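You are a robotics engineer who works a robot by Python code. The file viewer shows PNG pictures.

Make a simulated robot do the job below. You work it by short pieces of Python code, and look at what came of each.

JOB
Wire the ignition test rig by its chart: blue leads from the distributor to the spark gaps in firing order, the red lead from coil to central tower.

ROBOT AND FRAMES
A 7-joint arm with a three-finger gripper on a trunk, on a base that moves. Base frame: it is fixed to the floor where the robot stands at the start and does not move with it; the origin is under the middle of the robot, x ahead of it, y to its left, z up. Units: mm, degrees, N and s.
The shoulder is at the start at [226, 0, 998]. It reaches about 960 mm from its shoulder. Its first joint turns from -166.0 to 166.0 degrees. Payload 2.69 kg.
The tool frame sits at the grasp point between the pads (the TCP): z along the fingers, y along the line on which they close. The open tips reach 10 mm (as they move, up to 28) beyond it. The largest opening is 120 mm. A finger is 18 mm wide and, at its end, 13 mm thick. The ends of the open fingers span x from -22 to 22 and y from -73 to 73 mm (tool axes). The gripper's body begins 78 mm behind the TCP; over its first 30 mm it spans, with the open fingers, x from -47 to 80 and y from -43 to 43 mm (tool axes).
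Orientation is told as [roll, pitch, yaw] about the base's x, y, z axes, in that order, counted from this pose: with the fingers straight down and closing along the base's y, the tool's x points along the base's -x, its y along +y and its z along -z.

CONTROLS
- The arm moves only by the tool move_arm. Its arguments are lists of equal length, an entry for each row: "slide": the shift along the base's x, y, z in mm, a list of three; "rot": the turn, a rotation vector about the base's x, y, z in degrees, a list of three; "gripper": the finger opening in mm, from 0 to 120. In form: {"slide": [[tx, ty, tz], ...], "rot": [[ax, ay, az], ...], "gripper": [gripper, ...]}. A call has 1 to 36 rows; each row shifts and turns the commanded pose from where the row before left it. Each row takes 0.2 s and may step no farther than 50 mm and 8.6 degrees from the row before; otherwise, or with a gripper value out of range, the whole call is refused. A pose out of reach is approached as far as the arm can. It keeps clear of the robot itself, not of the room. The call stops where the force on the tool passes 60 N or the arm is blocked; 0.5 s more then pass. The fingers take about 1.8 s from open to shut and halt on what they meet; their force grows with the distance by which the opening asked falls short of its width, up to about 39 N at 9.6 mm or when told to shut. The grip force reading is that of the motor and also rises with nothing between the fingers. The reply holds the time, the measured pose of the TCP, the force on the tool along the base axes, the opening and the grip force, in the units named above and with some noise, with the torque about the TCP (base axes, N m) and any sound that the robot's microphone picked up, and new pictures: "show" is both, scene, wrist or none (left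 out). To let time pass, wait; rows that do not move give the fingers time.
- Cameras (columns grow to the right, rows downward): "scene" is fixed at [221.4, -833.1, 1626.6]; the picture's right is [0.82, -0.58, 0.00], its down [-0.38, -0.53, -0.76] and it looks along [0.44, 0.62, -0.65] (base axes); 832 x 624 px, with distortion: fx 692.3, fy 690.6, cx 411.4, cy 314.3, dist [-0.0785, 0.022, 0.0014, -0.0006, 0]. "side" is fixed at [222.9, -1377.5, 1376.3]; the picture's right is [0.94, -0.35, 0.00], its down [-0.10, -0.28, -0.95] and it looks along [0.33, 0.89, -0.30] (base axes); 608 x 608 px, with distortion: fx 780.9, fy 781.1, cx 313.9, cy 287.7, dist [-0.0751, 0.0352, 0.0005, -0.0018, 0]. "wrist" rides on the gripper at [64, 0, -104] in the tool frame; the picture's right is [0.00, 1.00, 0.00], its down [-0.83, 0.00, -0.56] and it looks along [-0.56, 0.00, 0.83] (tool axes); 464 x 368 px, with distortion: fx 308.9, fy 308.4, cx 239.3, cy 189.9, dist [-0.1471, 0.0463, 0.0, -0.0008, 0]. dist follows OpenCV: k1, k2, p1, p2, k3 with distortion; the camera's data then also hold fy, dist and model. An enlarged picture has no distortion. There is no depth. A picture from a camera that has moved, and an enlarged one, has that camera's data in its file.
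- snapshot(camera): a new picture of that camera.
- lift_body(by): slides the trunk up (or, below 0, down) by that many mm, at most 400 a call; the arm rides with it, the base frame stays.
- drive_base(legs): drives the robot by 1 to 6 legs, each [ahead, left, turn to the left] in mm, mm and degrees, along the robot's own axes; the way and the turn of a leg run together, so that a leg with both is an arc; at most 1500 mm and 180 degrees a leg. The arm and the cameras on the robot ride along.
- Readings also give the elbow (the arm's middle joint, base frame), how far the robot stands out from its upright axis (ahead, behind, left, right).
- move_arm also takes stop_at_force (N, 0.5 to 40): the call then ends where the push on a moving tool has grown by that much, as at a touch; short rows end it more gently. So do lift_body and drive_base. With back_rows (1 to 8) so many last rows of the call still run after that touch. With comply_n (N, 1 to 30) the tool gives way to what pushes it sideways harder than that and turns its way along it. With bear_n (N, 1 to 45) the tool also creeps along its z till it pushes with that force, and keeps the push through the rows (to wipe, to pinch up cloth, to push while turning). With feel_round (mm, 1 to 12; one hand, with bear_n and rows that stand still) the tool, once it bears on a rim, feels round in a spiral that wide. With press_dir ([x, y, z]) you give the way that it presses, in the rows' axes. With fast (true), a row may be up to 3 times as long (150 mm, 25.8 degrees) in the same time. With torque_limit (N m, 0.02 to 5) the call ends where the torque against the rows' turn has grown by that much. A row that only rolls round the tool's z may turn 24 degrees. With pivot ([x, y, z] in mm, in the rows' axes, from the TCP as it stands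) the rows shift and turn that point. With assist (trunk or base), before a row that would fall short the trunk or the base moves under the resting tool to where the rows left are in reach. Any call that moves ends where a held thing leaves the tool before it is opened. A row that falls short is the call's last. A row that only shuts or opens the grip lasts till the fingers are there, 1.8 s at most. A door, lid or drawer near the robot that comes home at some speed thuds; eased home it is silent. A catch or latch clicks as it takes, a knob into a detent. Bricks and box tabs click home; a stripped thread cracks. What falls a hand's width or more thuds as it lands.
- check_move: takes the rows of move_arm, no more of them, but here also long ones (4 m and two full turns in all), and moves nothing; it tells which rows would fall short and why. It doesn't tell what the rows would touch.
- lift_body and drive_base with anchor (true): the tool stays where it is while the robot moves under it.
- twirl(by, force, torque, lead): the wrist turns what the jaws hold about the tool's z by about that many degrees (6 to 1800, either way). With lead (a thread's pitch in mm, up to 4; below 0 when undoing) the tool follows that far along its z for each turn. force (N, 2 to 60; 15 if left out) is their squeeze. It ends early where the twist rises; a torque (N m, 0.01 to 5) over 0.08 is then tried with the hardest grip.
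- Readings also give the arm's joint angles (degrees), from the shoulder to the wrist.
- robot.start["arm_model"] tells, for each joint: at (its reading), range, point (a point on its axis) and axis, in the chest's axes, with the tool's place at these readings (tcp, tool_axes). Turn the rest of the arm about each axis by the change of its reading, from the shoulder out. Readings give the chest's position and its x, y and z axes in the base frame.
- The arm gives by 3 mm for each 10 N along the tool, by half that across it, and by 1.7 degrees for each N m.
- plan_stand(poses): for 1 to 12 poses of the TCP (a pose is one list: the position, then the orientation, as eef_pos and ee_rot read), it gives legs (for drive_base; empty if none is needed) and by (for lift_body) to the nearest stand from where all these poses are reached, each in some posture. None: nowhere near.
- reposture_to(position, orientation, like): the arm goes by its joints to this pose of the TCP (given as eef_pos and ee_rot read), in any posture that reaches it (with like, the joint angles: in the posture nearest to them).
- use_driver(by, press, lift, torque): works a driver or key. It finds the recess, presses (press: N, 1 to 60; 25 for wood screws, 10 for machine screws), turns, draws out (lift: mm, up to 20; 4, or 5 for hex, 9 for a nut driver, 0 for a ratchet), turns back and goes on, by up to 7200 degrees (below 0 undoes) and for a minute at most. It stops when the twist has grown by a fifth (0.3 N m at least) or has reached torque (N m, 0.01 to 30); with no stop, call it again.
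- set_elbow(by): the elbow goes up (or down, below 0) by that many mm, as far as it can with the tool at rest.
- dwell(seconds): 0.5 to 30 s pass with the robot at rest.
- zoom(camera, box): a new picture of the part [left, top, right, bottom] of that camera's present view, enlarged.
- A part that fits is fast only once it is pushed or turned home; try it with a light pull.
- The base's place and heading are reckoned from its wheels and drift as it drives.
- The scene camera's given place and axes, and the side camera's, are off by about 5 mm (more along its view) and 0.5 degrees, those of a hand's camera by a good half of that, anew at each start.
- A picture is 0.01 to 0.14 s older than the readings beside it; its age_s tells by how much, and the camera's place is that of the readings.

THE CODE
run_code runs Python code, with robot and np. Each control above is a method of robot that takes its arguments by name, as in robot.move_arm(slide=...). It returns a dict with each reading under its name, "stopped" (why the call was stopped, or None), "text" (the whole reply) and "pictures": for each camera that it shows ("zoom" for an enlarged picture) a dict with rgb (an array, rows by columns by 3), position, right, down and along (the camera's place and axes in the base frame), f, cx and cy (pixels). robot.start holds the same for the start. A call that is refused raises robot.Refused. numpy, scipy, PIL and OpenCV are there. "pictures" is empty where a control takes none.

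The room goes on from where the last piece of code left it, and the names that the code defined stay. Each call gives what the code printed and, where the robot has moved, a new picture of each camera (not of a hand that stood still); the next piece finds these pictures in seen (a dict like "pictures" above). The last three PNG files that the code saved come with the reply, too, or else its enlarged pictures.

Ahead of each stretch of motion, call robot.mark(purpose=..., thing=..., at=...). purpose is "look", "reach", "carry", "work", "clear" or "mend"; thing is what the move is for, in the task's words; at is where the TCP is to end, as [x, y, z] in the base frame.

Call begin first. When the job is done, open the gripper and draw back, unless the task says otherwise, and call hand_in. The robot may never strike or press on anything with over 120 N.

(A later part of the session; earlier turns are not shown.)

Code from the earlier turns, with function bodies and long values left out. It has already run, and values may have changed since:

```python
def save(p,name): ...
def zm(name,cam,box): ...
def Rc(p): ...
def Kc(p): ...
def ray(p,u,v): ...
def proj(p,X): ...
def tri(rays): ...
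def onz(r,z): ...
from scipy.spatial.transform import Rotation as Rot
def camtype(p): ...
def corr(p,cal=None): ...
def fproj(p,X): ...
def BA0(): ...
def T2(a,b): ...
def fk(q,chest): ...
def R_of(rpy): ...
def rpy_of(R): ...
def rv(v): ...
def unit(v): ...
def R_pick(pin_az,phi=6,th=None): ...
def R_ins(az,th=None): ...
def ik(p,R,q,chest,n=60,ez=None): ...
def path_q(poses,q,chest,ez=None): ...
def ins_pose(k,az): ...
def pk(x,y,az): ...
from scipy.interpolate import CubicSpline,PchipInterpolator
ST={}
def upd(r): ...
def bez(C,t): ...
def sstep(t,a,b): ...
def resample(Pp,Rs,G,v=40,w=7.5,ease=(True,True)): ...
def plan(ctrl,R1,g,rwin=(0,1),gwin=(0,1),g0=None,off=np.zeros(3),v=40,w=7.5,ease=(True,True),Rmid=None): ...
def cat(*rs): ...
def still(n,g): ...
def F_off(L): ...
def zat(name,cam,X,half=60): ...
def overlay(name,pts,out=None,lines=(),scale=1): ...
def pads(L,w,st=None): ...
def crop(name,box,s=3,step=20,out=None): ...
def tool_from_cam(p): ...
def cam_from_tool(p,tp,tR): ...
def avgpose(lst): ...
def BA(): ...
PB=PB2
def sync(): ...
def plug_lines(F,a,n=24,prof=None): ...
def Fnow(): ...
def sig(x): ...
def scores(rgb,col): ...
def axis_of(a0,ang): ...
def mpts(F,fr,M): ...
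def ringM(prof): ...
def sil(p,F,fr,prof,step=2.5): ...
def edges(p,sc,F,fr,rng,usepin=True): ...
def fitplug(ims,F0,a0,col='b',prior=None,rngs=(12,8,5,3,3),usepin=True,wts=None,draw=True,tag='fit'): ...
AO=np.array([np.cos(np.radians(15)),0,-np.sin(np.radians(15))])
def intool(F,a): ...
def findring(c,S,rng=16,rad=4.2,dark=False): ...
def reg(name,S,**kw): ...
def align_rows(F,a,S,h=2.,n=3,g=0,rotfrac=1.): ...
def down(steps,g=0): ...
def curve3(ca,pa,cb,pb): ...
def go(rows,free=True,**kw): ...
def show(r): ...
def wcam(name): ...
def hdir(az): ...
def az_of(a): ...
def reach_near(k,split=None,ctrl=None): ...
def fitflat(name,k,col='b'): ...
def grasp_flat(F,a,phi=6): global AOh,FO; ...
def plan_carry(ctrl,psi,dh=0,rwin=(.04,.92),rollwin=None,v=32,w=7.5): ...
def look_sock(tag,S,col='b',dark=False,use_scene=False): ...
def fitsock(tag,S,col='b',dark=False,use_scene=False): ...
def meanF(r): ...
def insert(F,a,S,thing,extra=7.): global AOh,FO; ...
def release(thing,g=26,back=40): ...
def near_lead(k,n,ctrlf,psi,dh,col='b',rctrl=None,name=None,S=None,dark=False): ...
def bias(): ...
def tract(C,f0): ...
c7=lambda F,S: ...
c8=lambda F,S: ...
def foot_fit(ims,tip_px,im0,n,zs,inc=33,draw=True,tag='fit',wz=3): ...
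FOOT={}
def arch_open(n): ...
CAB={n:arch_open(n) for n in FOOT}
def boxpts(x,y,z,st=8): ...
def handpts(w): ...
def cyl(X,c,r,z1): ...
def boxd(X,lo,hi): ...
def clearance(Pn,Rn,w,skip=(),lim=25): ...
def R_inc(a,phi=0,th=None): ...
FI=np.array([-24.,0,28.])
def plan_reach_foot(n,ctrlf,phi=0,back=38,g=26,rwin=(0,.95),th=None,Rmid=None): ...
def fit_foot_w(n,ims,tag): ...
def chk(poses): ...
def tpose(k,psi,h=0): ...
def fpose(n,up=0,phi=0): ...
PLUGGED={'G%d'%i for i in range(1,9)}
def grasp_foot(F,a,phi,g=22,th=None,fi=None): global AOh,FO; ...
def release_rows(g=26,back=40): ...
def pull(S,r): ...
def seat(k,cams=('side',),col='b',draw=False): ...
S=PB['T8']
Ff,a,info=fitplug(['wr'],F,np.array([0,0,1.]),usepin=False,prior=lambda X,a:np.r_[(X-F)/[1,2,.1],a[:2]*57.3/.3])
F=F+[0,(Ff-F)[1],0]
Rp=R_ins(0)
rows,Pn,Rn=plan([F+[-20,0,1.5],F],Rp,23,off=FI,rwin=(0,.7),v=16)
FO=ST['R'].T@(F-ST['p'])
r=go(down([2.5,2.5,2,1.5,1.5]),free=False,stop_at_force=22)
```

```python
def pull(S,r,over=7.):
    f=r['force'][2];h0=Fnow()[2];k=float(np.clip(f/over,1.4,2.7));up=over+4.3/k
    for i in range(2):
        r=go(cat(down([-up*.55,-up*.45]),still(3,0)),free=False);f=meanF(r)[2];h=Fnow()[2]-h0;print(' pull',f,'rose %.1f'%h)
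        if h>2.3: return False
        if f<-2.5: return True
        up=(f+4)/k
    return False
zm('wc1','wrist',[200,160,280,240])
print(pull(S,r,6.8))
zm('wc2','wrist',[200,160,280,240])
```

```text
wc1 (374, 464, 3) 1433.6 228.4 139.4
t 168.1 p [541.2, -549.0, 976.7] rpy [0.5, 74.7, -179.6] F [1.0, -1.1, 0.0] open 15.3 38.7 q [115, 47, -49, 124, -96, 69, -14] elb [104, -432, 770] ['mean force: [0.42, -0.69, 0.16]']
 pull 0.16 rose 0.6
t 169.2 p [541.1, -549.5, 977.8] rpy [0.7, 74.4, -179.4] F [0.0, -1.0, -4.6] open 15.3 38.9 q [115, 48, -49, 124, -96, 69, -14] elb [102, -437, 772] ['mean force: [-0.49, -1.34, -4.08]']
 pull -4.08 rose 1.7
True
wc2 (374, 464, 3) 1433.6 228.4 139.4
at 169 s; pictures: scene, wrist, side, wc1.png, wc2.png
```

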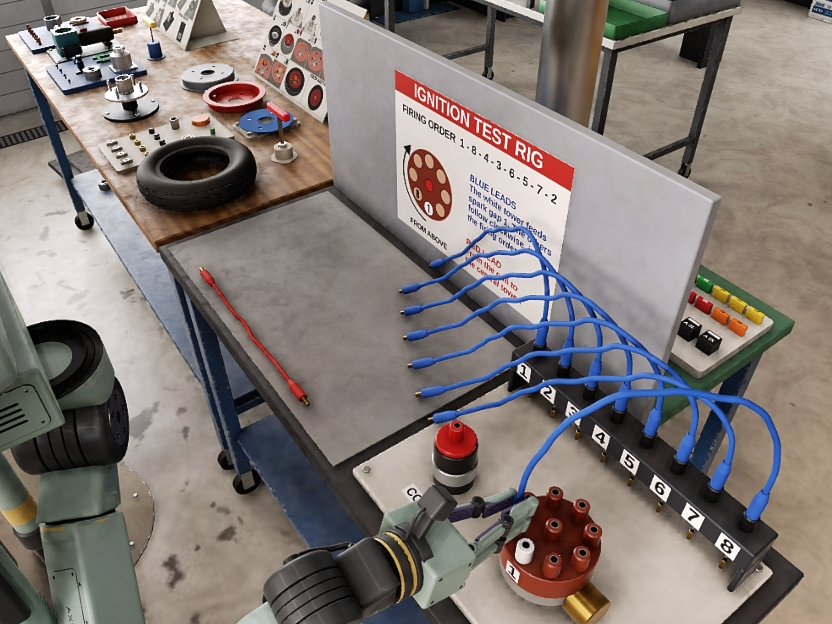

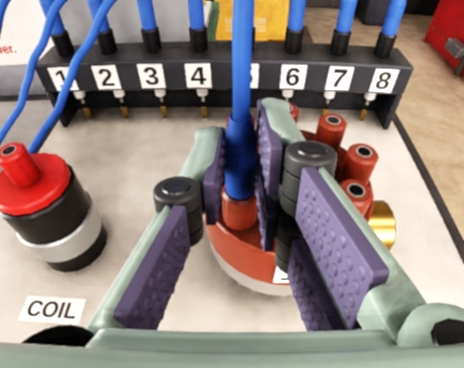

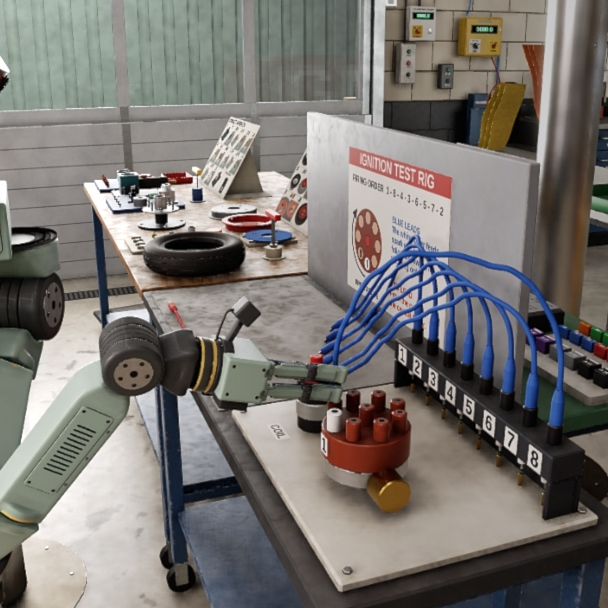

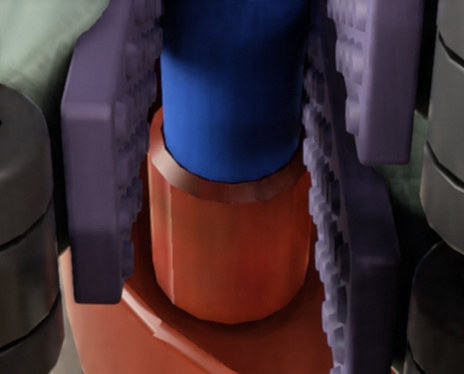

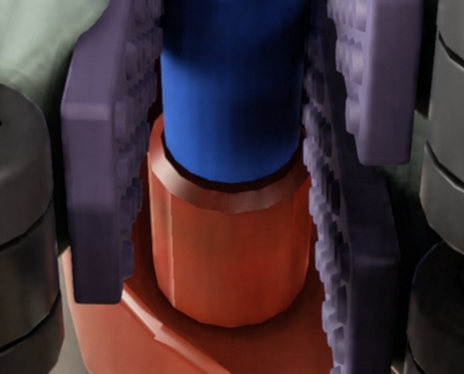

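```python
robot.mark(purpose='mend',thing='lead 8: lift clear of its tower and press home again',at=(ST['p']+[0,0,22]).tolist())
r=go(down([-2,-2]),free=False);print(Fnow()-S)
r=go(down([-4,-5,-6,-4]),free=False);print(Fnow()-S)
AOh=AO.copy()
res=look_sock('t8',S)
```

```text
t 170.0 p [541.6, -548.6, 984.2] rpy [1.2, 74.9, -178.9] F [0.6, -1.1, -4.1] open 15.3 38.4 q [114, 48, -48, 124, -96, 69, -13] elb [101, -440, 774] 
[0.2 0.3 8.3]
t 171.9 p [541.1, -550.1, 1001.5] rpy [0.6, 74.9, -179.5] F [0.7, 0.6, -0.7] open 15.3 39.0 q [113, 51, -47, 123, -95, 69, -12] elb [102, -451, 788] ['heard: pop']
[-0.5 -0.2 26.6]
wt8 (374, 464, 3) 706.9 230.1 222.4
wrist ring [229.4 283.9] shift [ 0.1 -0.4  0.1] 81
wrist+grasp (array([-24.7,   0.3,  27.7]), 'tilt 14.8 side -0.3') [-0.6 -0.5 10.1] [ 0.3  0.6 57.3] {'n': [131], 'med': 0.88}
both (array([-24.8,   0.3,  27.5]), 'tilt 15.0 side -0.3') tip-socket [-0.8 -0.5 10.1] lean [ 0.2  0.6 57.3] {'n': [136, 103], 'med': 0.57}
at 172 s; pictures: scene, wrist, side, wt8.png, dt8.png, fit.png
```

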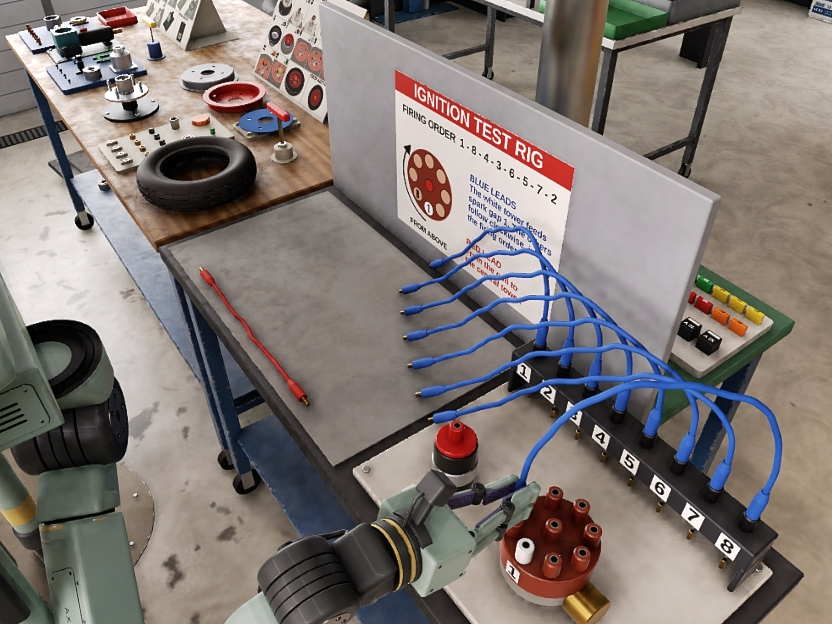

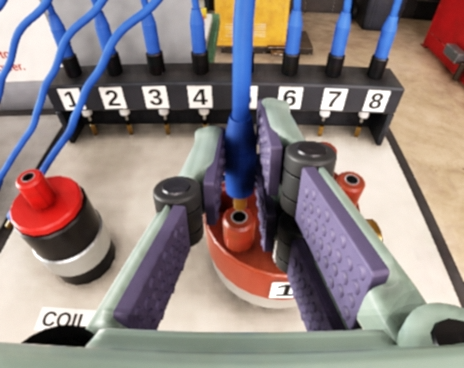

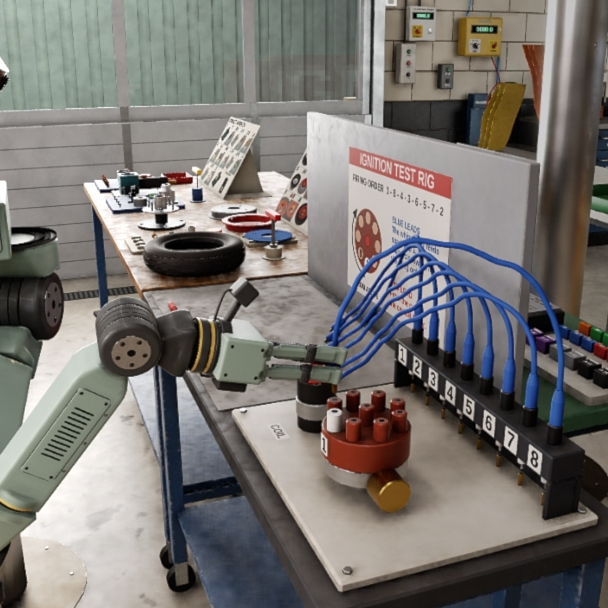

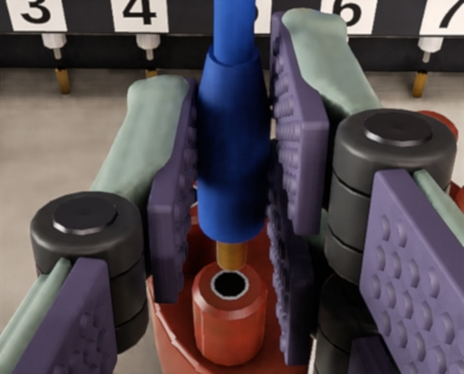

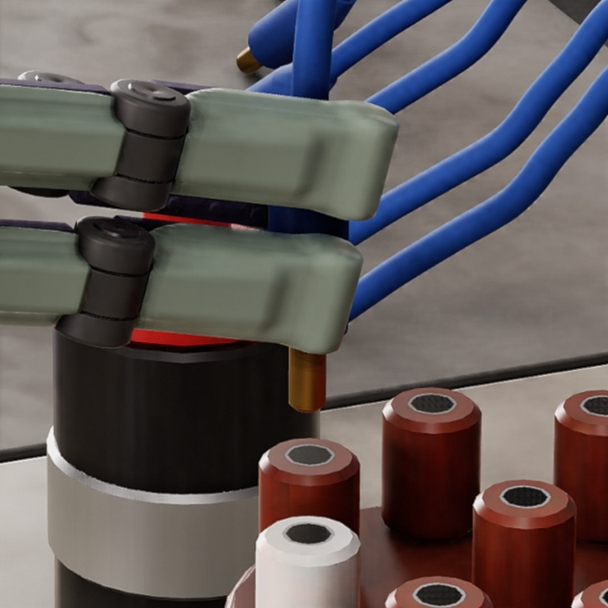

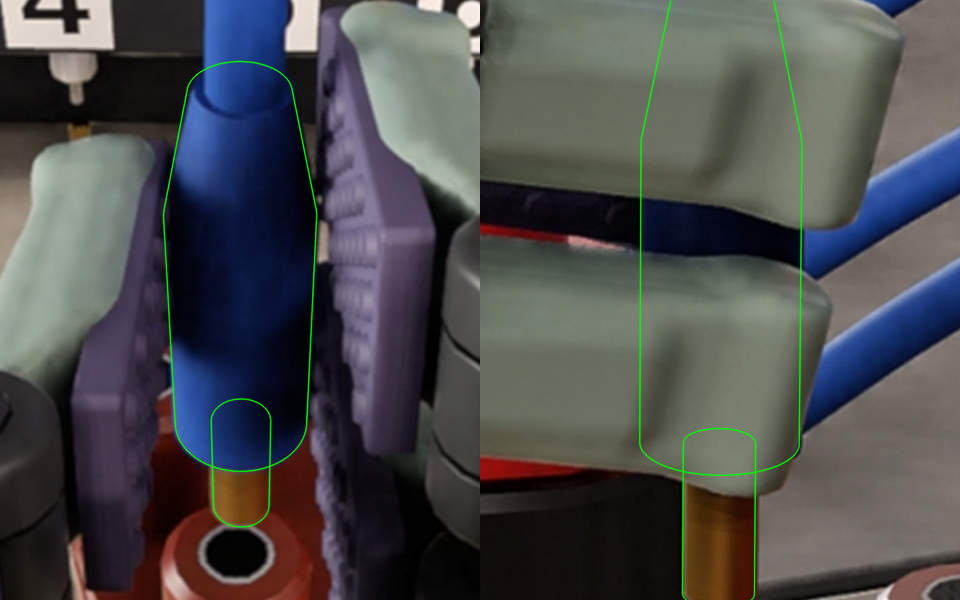

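```python
def pull(S,r,over=7.):
    f=r['force'][2];h0=Fnow()[2];k=float(np.clip(f/over,1.4,2.7));up=over+5/k
    for i in range(2):
        r=go(cat(down([-up*.55,-up*.45]),still(3,0)),free=False);f=meanF(r)[2];h=Fnow()[2]-h0;print(' pull',f,'rose %.1f'%h)
        if h>2.0: return False
        if f<-3: return True
        up=(f+5)/2.4
    return False
F,a=res
ok=insert(F+[.2,0,0],a,S+bias(),'lead from spark gap 8 into its tower');print(ok)
zm('wc2','wrist',[200,160,280,240])
```

```text
t 173.5 p [540.6, -549.8, 988.1] rpy [-1.1, 75.1, 179.0] F [-0.9, -2.1, 2.6] open 15.3 38.7 q [114, 48, -48, 124, -96, 69, -13] elb [104, -441, 775] 
 depth [-0.6 -0.2 11.7]
t 175.1 p [540.6, -550.0, 976.0] rpy [-0.8, 75.7, 179.0] F [0.0, -1.8, 15.7] open 15.3 38.9 q [115, 46, -49, 124, -96, 68, -15] elb [101, -430, 761] ['heard: snap']
 depth [-0.5 -0.1 -0.1]
t 176.2 p [542.6, -548.5, 976.8] rpy [-1.6, 74.4, 178.4] F [-4.6, -2.0, -4.5] open 15.3 39.0 q [114, 47, -49, 124, -96, 69, -14] elb [102, -438, 768] ['mean force: [-3.02, -1.26, -4.5]']
 pull -4.5 rose 0.7
True
wc2 (374, 464, 3) 1433.6 228.4 139.4
at 176 s; pictures: scene, wrist, side, wc2.png
```

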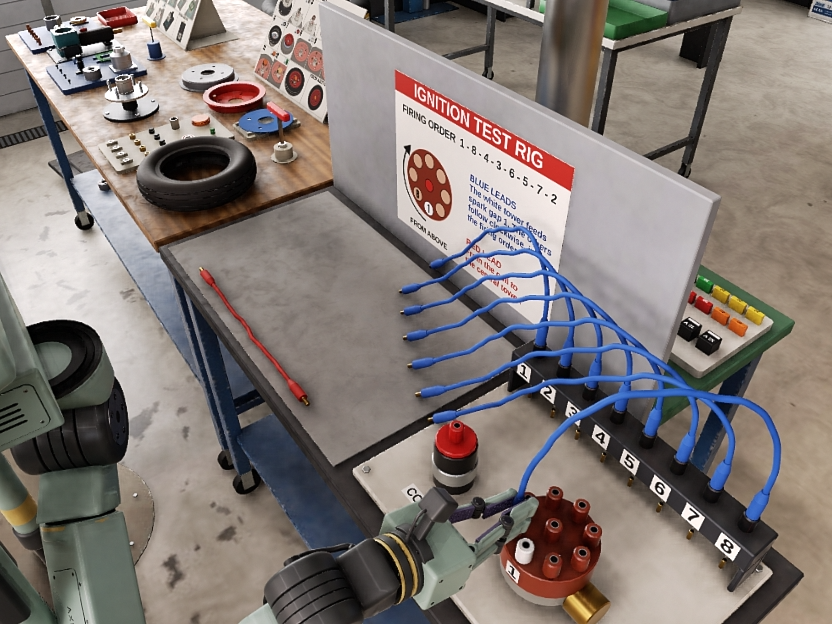

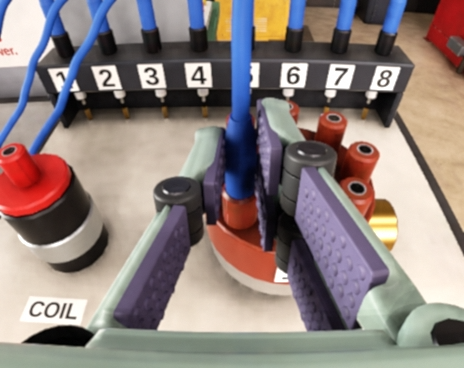

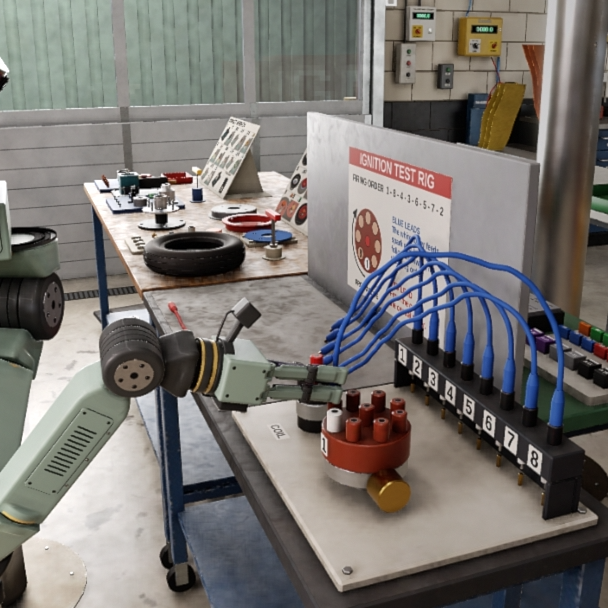

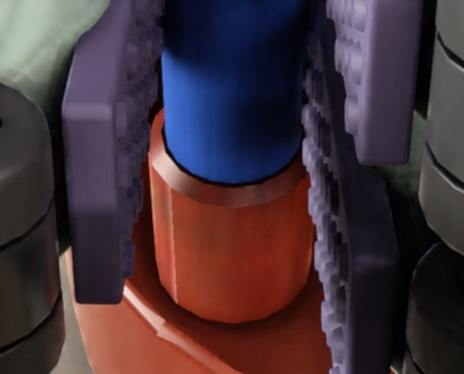

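```python
release('lead 8 in its tower',g=24)
g8=seat('T8')
CAB[8]=PchipInterpolator(np.arange(12),np.array([[561,-549,985],[563,-551,1003],[571,-551,1050],[591,-563,1097],[615,-574,1122],[638,-592,1139],[671,-614,1141],[705,-639,1134],[736,-661,1127],[766,-679,1094],[779,-700,1040],[781,-705,985]],float))(np.linspace(0,11,80))
zat('s25','scene',[630,-280,850],half=55)
F0,a0=FOOT[7]
rows,Pn,Rn=plan_reach_foot(7,lambda F0,h,u:[F0+[-10,50,70],[545,-360,1060],h+u*90,h],phi=0,g=24)
print((Pn+Rn.apply(FI)).round(0)[::2])
for phi in(0,-6,6):
    Rp=R_inc(a0,phi);print(phi,Rp[:,2]*100);clearance(np.array([F0-Rp@FI]*2),Rot.from_matrix([Rp]*2),22,skip=(7,))
```

```text
t 177.9 p [500.7, -549.4, 984.2] rpy [-2.0, 75.2, 177.9] F [0.8, -0.2, 0.5] open 23.7 0.1 q [119, 46, -46, 126, -92, 72, -15] elb [85, -424, 762] 
T8 boot above socket 0.2 lean [-1.3 -5.9] {'n': [263], 'med': 0.56}
14 every row is in reach tool z [ 18.4 -41.1 -89.3]
near: {'T1': (22.5, 'tips', 0.0), 'lead6': (16.0, 'tips', 14.0)}
[[ 522. -549.  954.]
 [ 521. -516.  985.]
 [ 533. -450. 1011.]
 [ 549. -397. 1011.]
 [ 568. -350.  996.]
 [ 593. -309.  961.]
 [ 619. -290.  899.]
 [ 625. -297.  876.]]
0 [ 18.4 -41.1 -89.3]
near: {'table': (14.0, 'tips', 1.0), 'lead6': (7.7, 'tips', 0.0)}
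-6 [  9.  -44.9 -88.9]
near: {'table': (14.8, 'tips', 0.0), 'lead6': (6.0, 'tips', 0.0)}
6 [ 27.5 -36.6 -88.9]
near: {'table': (12.1, 'tips', 1.0), 'lead6': (9.2, 'tips', 1.0)}
at 178 s; pictures: scene, wrist, side, seatside.png, s25.png
```

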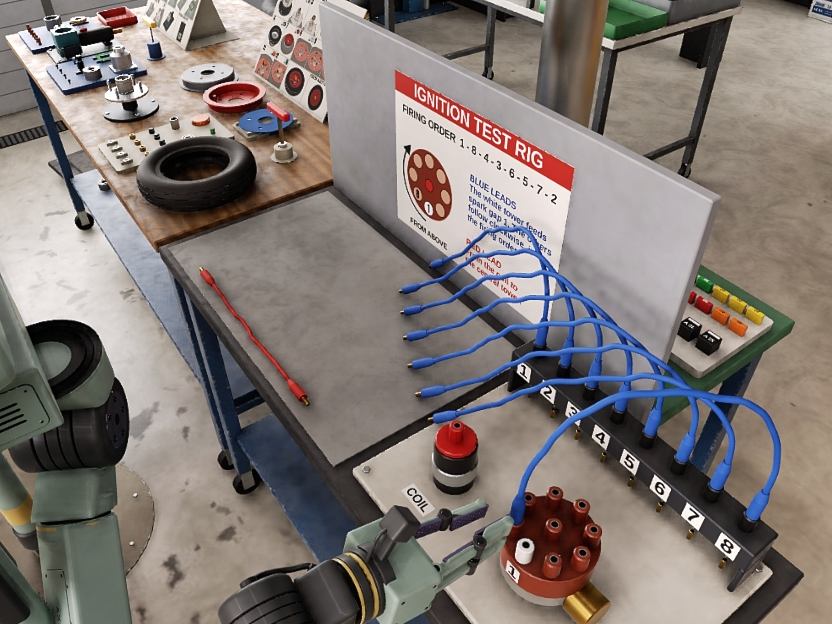

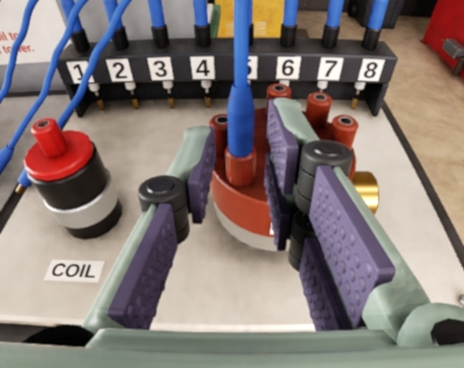

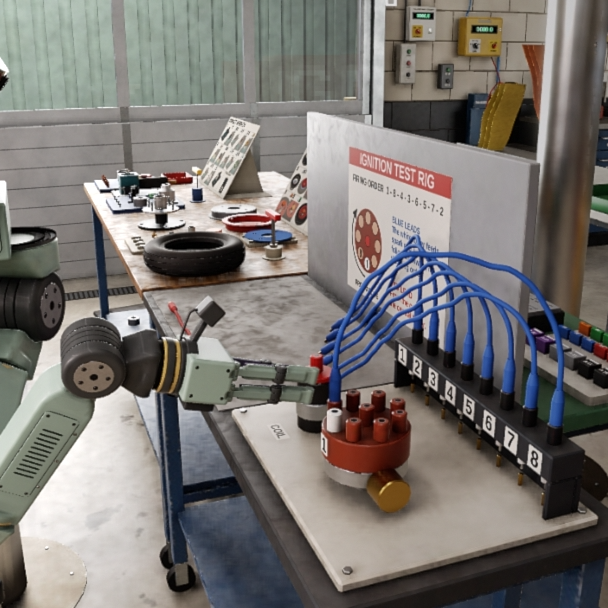

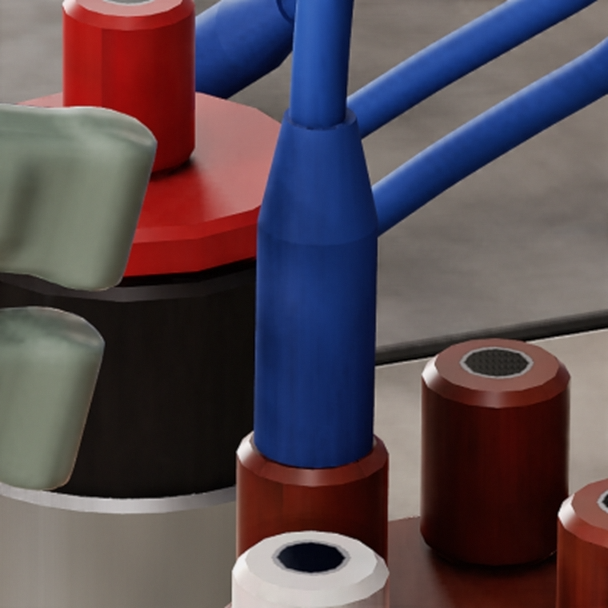

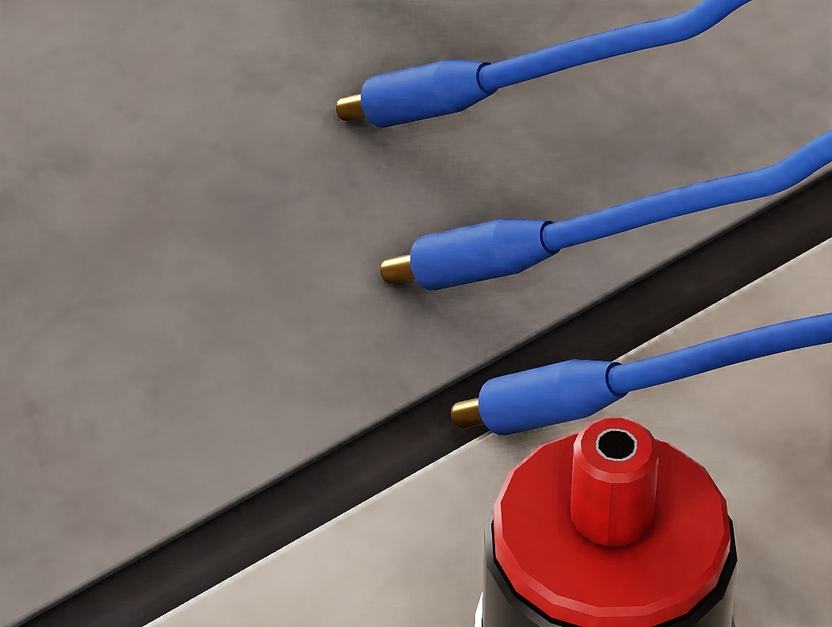

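```python
rows,Pn,Rn=plan_reach_foot(7,lambda F0,h,u:[F0+[-10,50,70],[545,-360,1060],h+u*90,h],phi=8,g=24)
robot.mark(purpose='reach',thing='free plug of the lead from spark gap 7',at=(FOOT[7][0]-Rn[-1].as_matrix()@FI).tolist());r=go(rows)
F,a=fit_foot_w(7,['s25'],'7')
Rp=R_inc(a,8);clearance(np.array([F-Rp@FI]*2),Rot.from_matrix([Rp]*2),22,skip=(7,))
```

```text
14 every row is in reach tool z [ 30.4 -35.  -88.6]
near: {'T1': (22.5, 'tips', 0.0), 'lead6': (21.0, 'tips', 14.0)}
t 181.0 p [622.4, -308.4, 910.9] rpy [-7.1, 26.8, 116.2] F [-0.5, -0.3, -0.7] open 23.7 0.1 q [77, 107, -77, 128, -96, 95, 114] elb [308, -495, 1107] 
wf7 (374, 464, 3) 694.1 230.0 328.0
foot 7 F [ 633.9 -309.9  839. ] diff [ 1.8  2.3 -3.4] pin az 114.9 incl 41.7 {'n': [178, 142], 'med': 0.28}
near: {'table': (8.1, 'tips', 1.0), 'lead6': (7.3, 'tips', 1.0)}
at 181 s; pictures: scene, wrist, side, wf7.png, fit.png
```

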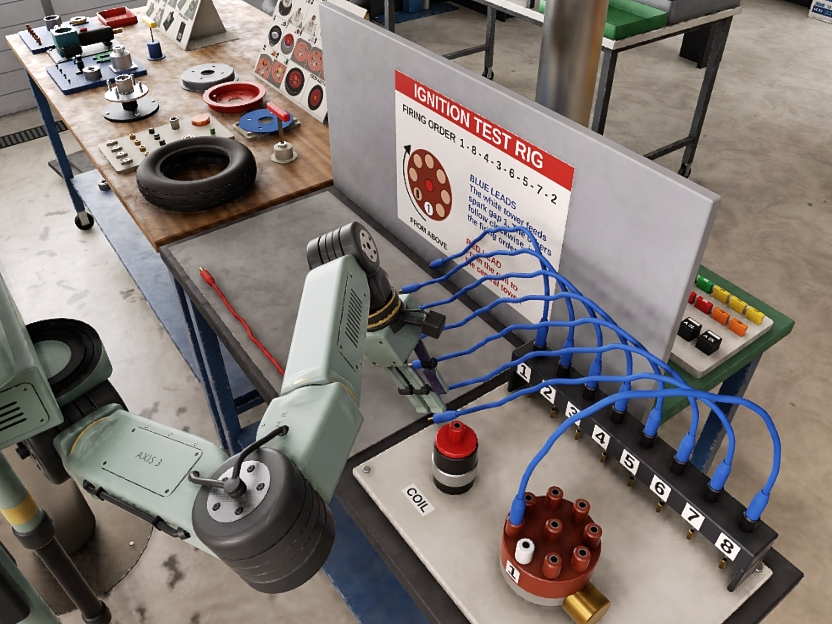

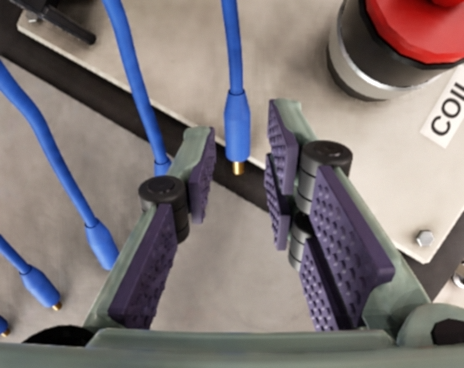

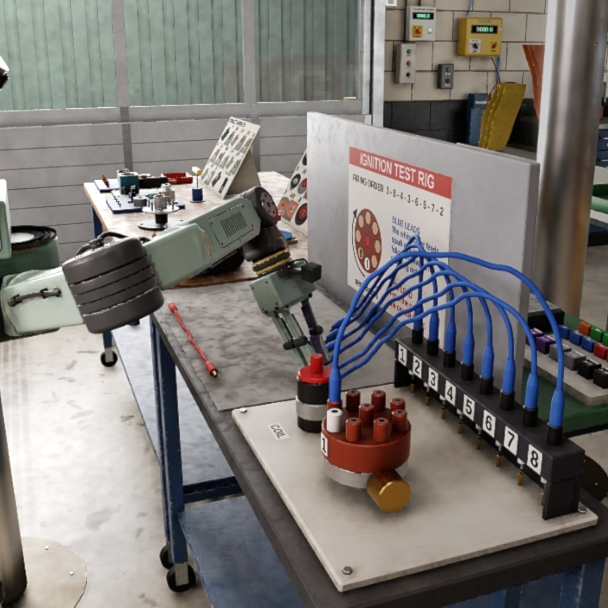

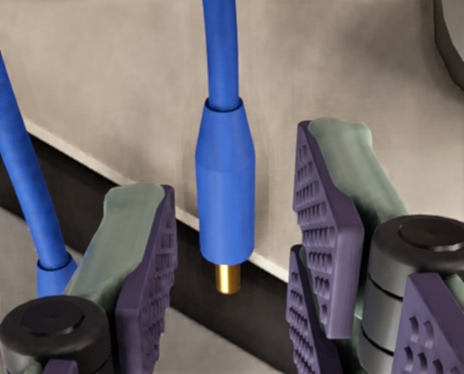

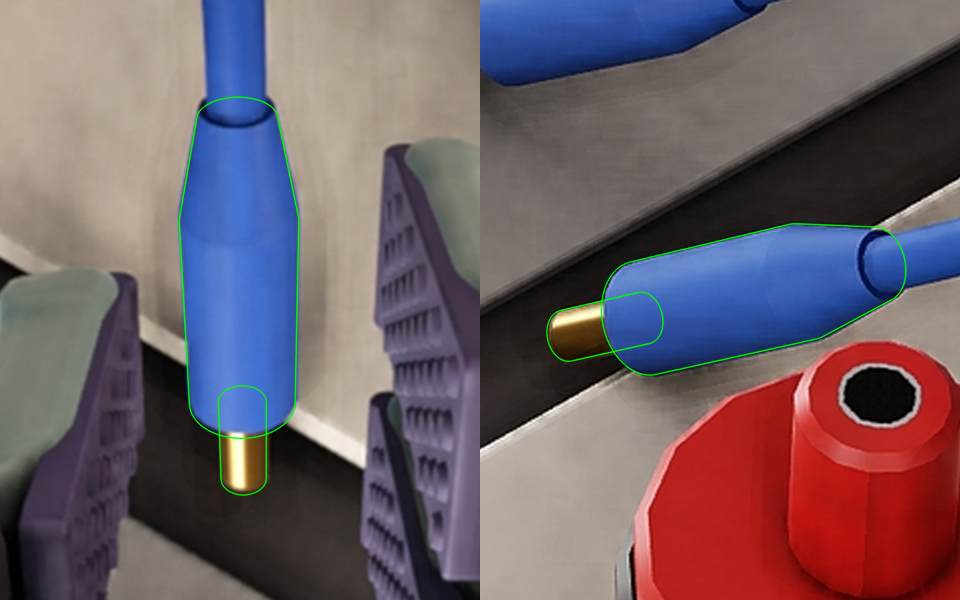

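```python
FOOT[7]=(F,a)
r=grasp_foot(F,a,8)
S=PB['T7']
rows,Pn,Rn=plan_carry([Fnow()+[-15,10,190],[540,-380,1090],[480,-540,1130],[490,-640,1070],S+[-15,0,65],S+[0,0,27]],0,0,rwin=(.05,.6),rollwin=(.08,.7),v=32)
print((Pn+Rn.apply(FO)).round(0)[::2]);clearance(Pn,Rn,15,skip=(7,))
```

```text
t 184.0 p [636.2, -319.0, 876.3] rpy [-6.9, 26.5, 117.0] F [0.2, -0.5, 1.0] open 15.0 38.8 q [76, 104, -82, 127, -101, 92, 113] elb [315, -500, 1092] ['mean force: [0.18, -0.24, 0.89]']
in hand (array([-24. ,   0.5,  29.1]), 'tilt 15.2 side -0.1')
21 roll 57 every row is in reach
[[ 635. -309.  840.]
 [ 631. -309.  873.]
 [ 618. -316.  935.]
 [ 597. -338.  990.]
 [ 572. -376. 1034.]
 [ 547. -427. 1064.]
 [ 528. -484. 1078.]
 [ 520. -545. 1075.]
 [ 532. -598. 1050.]
 [ 569. -622. 1005.]
 [ 590. -623.  976.]]
near: {'table': (9.4, 'tips', 0.0), 'lead6': (9.5, 'tips', 1.5)}
at 184 s; pictures: scene, wrist, side
```

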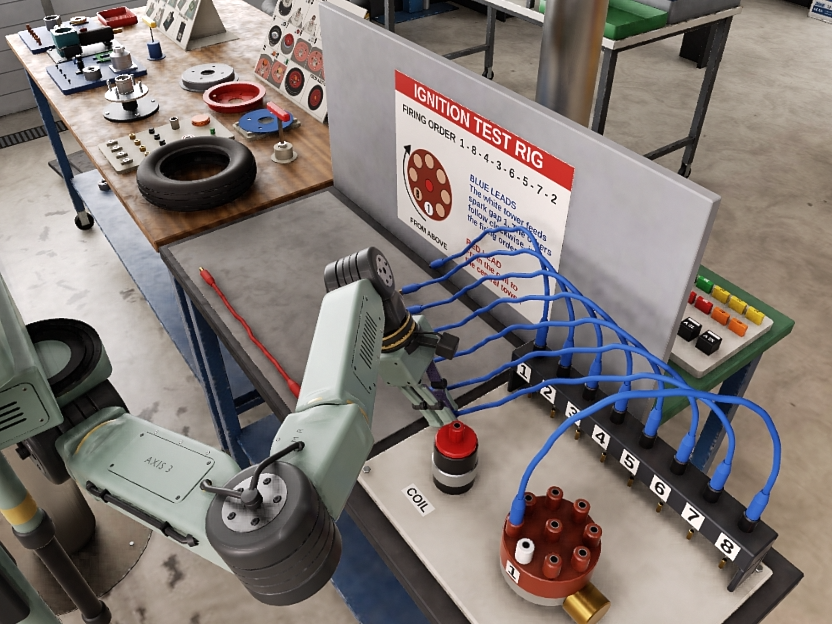

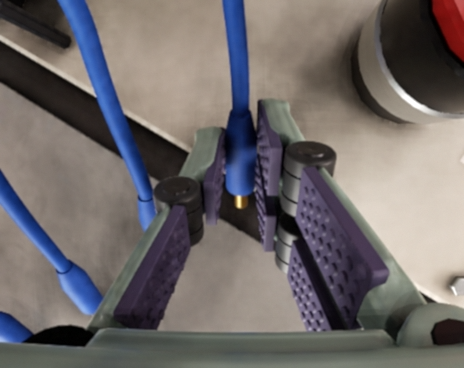

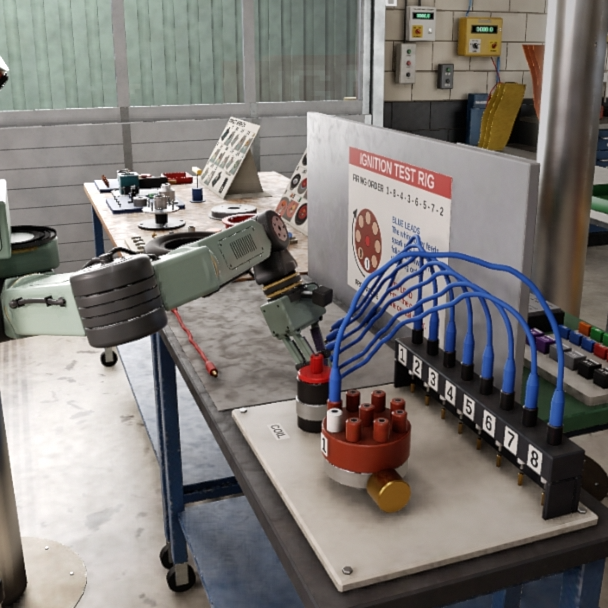

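```python
robot.mark(purpose='carry',thing='lead from spark gap 7 to its distributor tower',at=(Pn[-1]-[0,0,27]).tolist());r=go(rows)
res=look_sock('t7',S)
```

```text
t 188.6 p [570.1, -624.0, 1001.5] rpy [-0.8, 74.9, 179.1] F [0.4, 0.0, -0.9] open 15.0 39.3 q [109, 58, -48, 108, -90, 64, -20] elb [117, -477, 824] 
wt7 (374, 464, 3) 706.9 230.1 222.4
wrist ring [229.1 281.4] shift [0.2 0.  0.2] 96
wrist+grasp (array([-23.9,   0.1,  29.2]), 'tilt 13.9 side -0.6') [ 0.1 -0.9 10.1] [ 1.2  0.5 57.3] {'n': [168], 'med': 0.91}
both (array([-24. ,   0.1,  28.9]), 'tilt 14.8 side -0.5') tip-socket [ 0.1 -1.  10.2] lean [ 0.3  0.5 57.3] {'n': [167, 110], 'med': 0.6}
at 189 s; pictures: scene, wrist, side, wt7.png, dt7.png, fit.png
```

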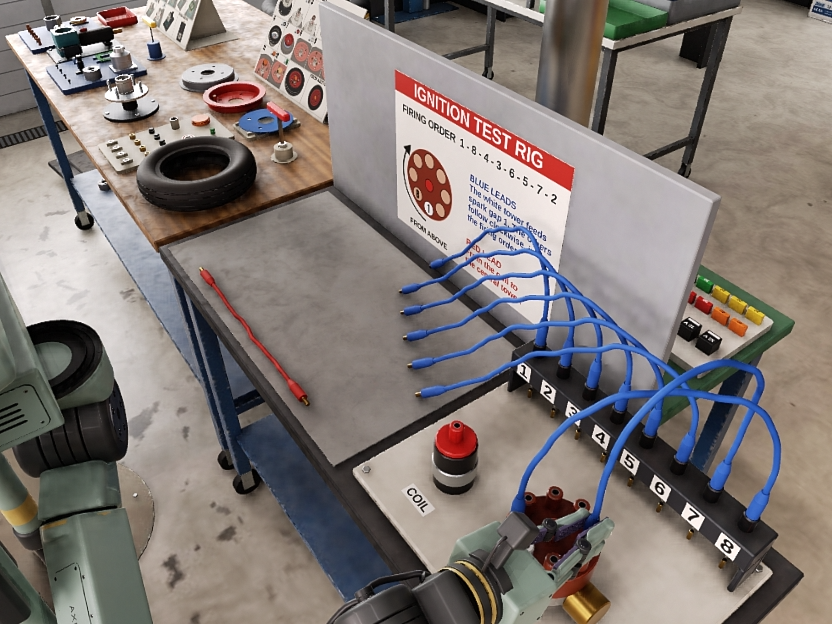

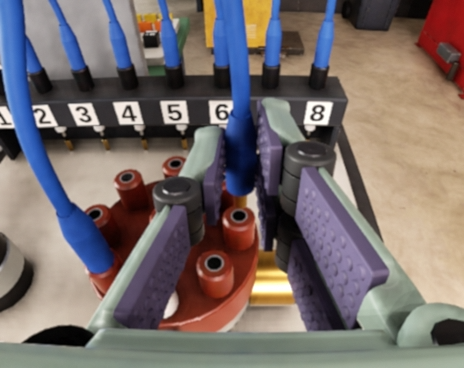

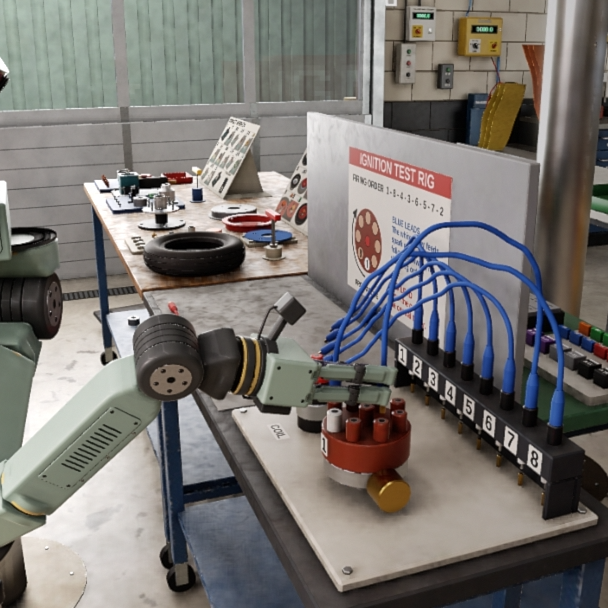

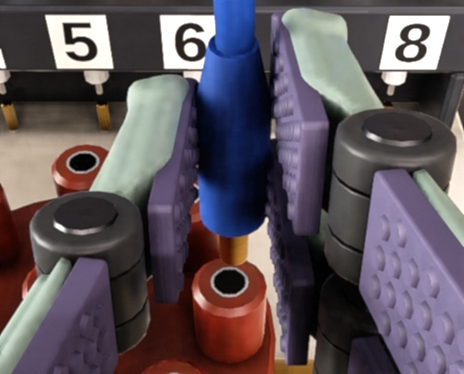

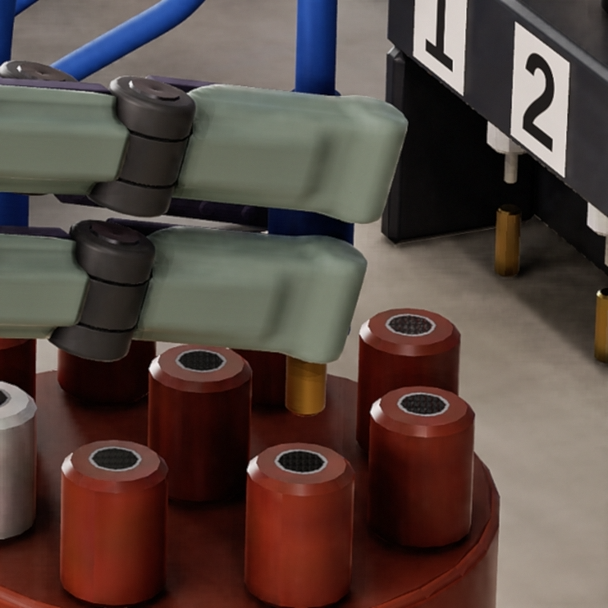

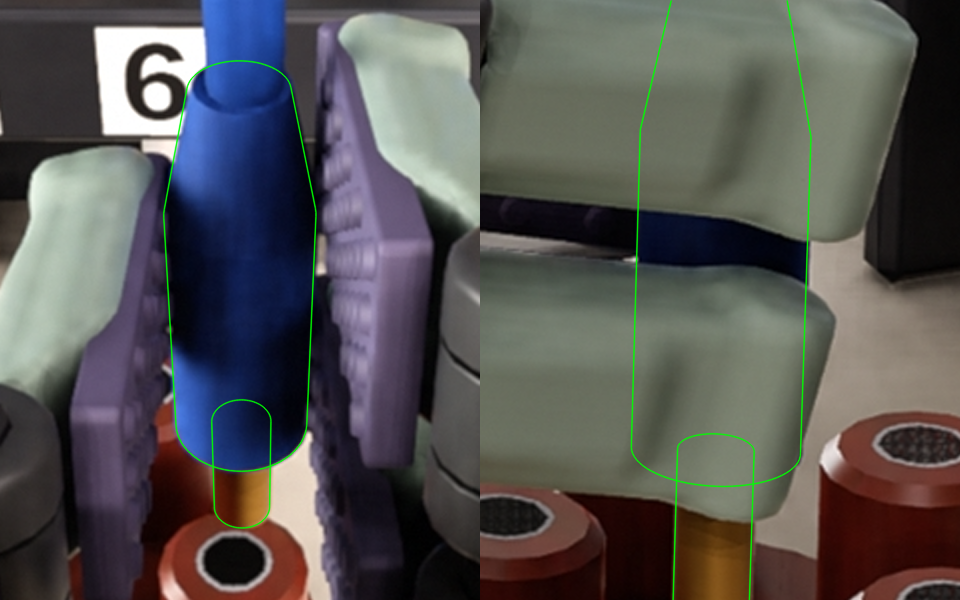

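```python
ok=insert(*res,S+.5*bias(),'lead from spark gap 7 into its tower');print(ok)
if ok:
    release('lead 7 in its tower',g=24,back=50);PLUGGED.add('T7');seat('T7')
zat('s24','scene',[660,-600,1060],half=130);zat('d24','side',[680,-600,1060],half=130)
```

```text
t 190.3 p [570.4, -623.3, 987.2] rpy [-2.3, 75.2, 177.7] F [0.5, 1.5, 1.4] open 15.0 39.0 q [110, 56, -49, 108, -91, 64, -21] elb [113, -471, 811] 
 depth [-0.1  0.2 11.1]
t 192.0 p [569.4, -621.4, 974.4] rpy [-1.8, 76.0, 178.1] F [2.3, -0.8, 11.6] open 15.0 38.7 q [110, 54, -50, 108, -91, 63, -23] elb [115, -464, 799] ['heard: snap']
 depth [-0.2  0.8 -0.5]
t 193.1 p [570.1, -623.7, 976.4] rpy [-2.8, 74.4, 177.3] F [-0.9, 0.3, -10.1] open 15.0 38.4 q [110, 55, -50, 108, -91, 64, -22] elb [114, -468, 806] ['mean force: [-0.96, 0.23, -9.33]']
 pull -9.33 rose 0.8
True
t 194.8 p [520.6, -622.9, 982.6] rpy [-2.0, 75.0, 178.0] F [0.1, -0.3, 0.3] open 23.5 0.1 q [116, 53, -48, 111, -87, 68, -24] elb [85, -456, 796] 
T7 boot above socket 0.8 lean [-1.7 -3.5] {'n': [299], 'med': 0.54}
at 195 s; pictures: scene, wrist, side, seatside.png, s24.png, d24.png
```

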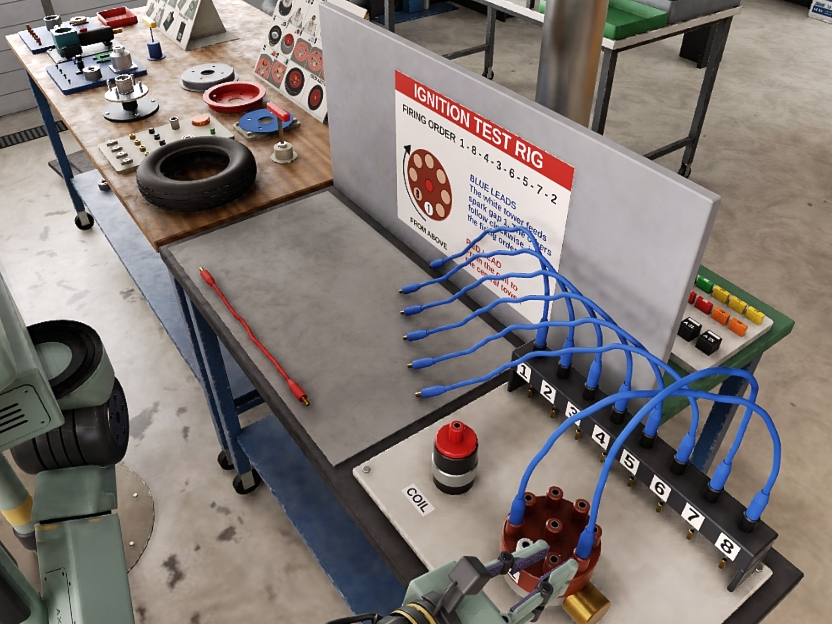

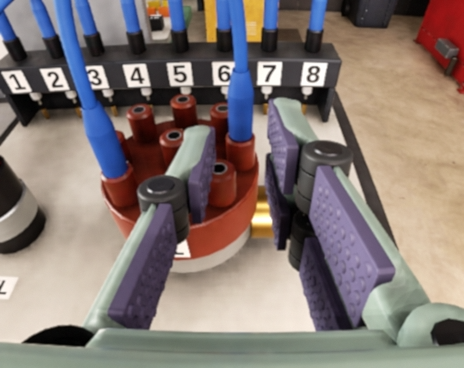

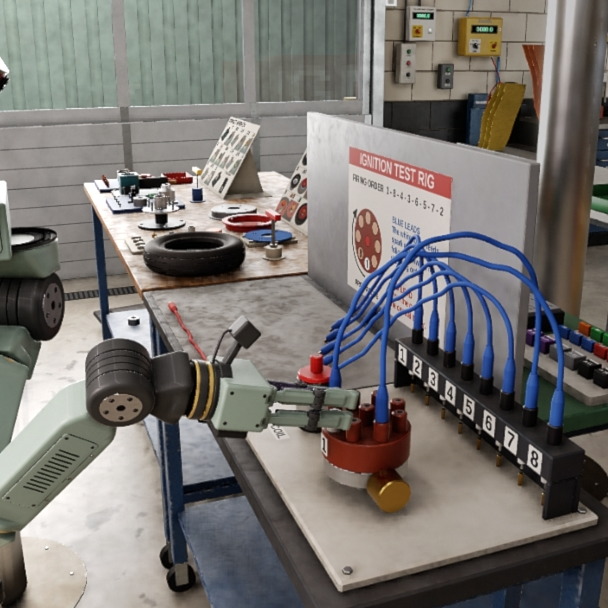

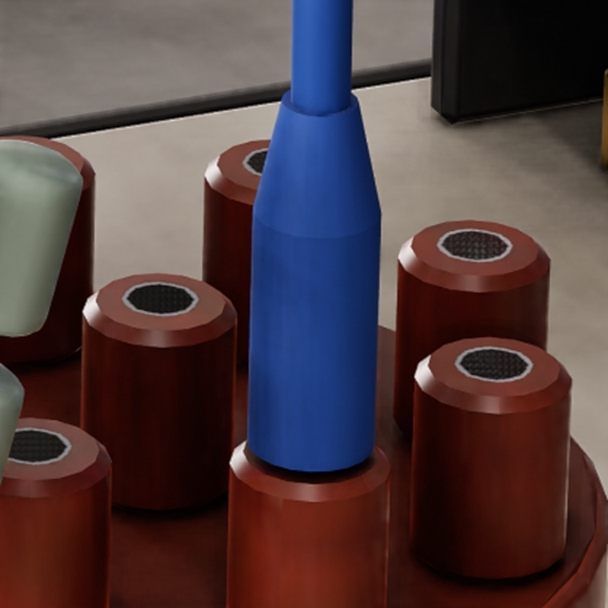

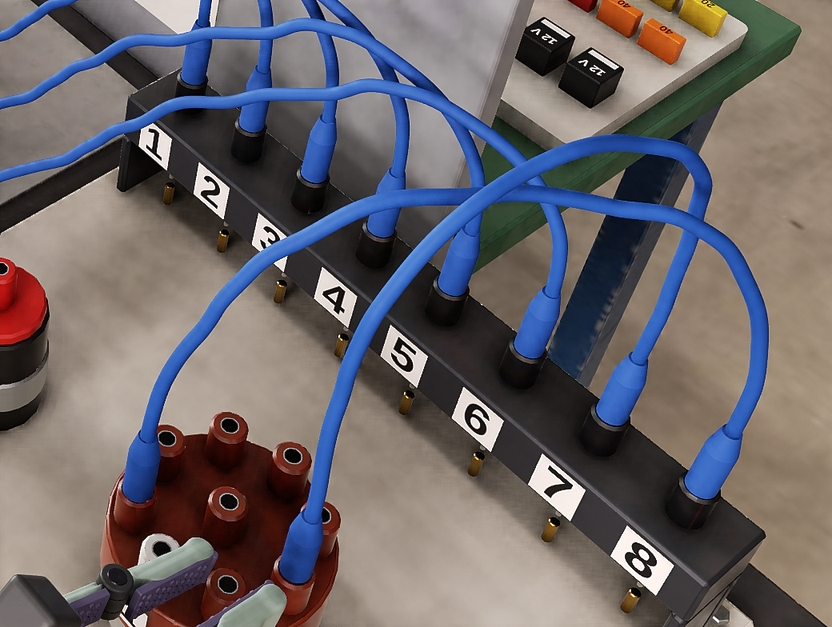

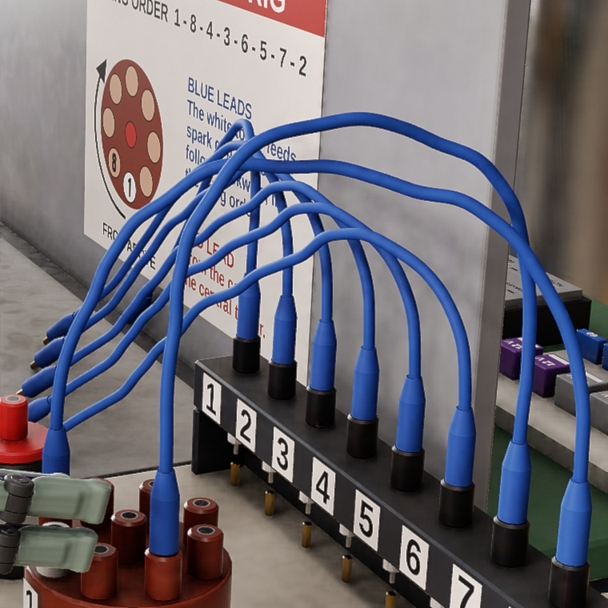

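```python
def pull(S,r,over=7.):
    h0=Fnow()[2];up=over*.92
    r=go(cat(down([-up*.6,-up*.4]),still(3,0)),free=False);f=meanF(r)[2]
    for i in range(2):
        up=(f+5.6)/2.5
        r=go(cat(down([-up]),still(4,0)),free=False);f=meanF(r)[2];h=Fnow()[2]-h0;print(' pull',f,'rose %.1f'%h)
        if h>2.2: return False
        if f<-4.3: return True
    return False
F=S+[0,0,1.];Rp=R_ins(0)
rows,Pn,Rn=plan([F+[-22,0,1.5],F],Rp,23,off=FI,rwin=(0,.7),v=18)
robot.mark(purpose='mend',thing='lead 7 in its tower, drawn up by the test pull',at=(Pn[-1]-[0,0,1]).tolist())
r=go(cat(rows,still(4,0)),free=False)
FO=ST['R'].T@(F-ST['p']);print(FO)
r=go(down([2.5,2.5,2,1]),free=False,stop_at_force=22);print(Fnow()-S)
zm('wc1','wrist',[200,160,280,240])
ok=pull(S,r);print(ok)
zm('wc2','wrist',[200,160,280,240])
```

```text
t 197.7 p [569.8, -622.5, 975.3] rpy [-1.1, 75.5, 178.9] F [0.0, 1.5, 0.8] open 15.2 39.0 q [110, 54, -49, 108, -91, 63, -23] elb [114, -465, 804] ['mean force: [0.73, 0.44, 0.75]']
[-22.8   0.   28.1]
t 198.8 p [569.3, -621.5, 975.0] rpy [0.1, 76.1, 179.9] F [5.3, -1.0, 15.2] open 15.2 39.1 q [110, 53, -50, 109, -92, 63, -23] elb [116, -461, 798] 
[-0.4  1.2  0.4]
wc1 (374, 464, 3) 1433.6 228.4 139.4
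t 199.9 p [569.4, -623.3, 975.3] rpy [-0.7, 75.3, 179.3] F [1.9, 2.1, 3.0] open 15.2 38.9 q [110, 54, -50, 108, -91, 64, -23] elb [113, -467, 801] ['mean force: [2.37, 0.93, 3.18]']
t 201.0 p [569.9, -623.5, 975.6] rpy [-1.5, 74.6, 178.7] F [0.1, 2.4, -7.7] open 15.2 38.5 q [110, 54, -50, 108, -91, 64, -22] elb [114, -470, 808] ['mean force: [0.31, 2.41, -6.68]']
 pull -6.68 rose 0.4
True
wc2 (374, 464, 3) 1433.6 228.4 139.4
at 201 s; pictures: scene, wrist, side, wc1.png, wc2.png
```

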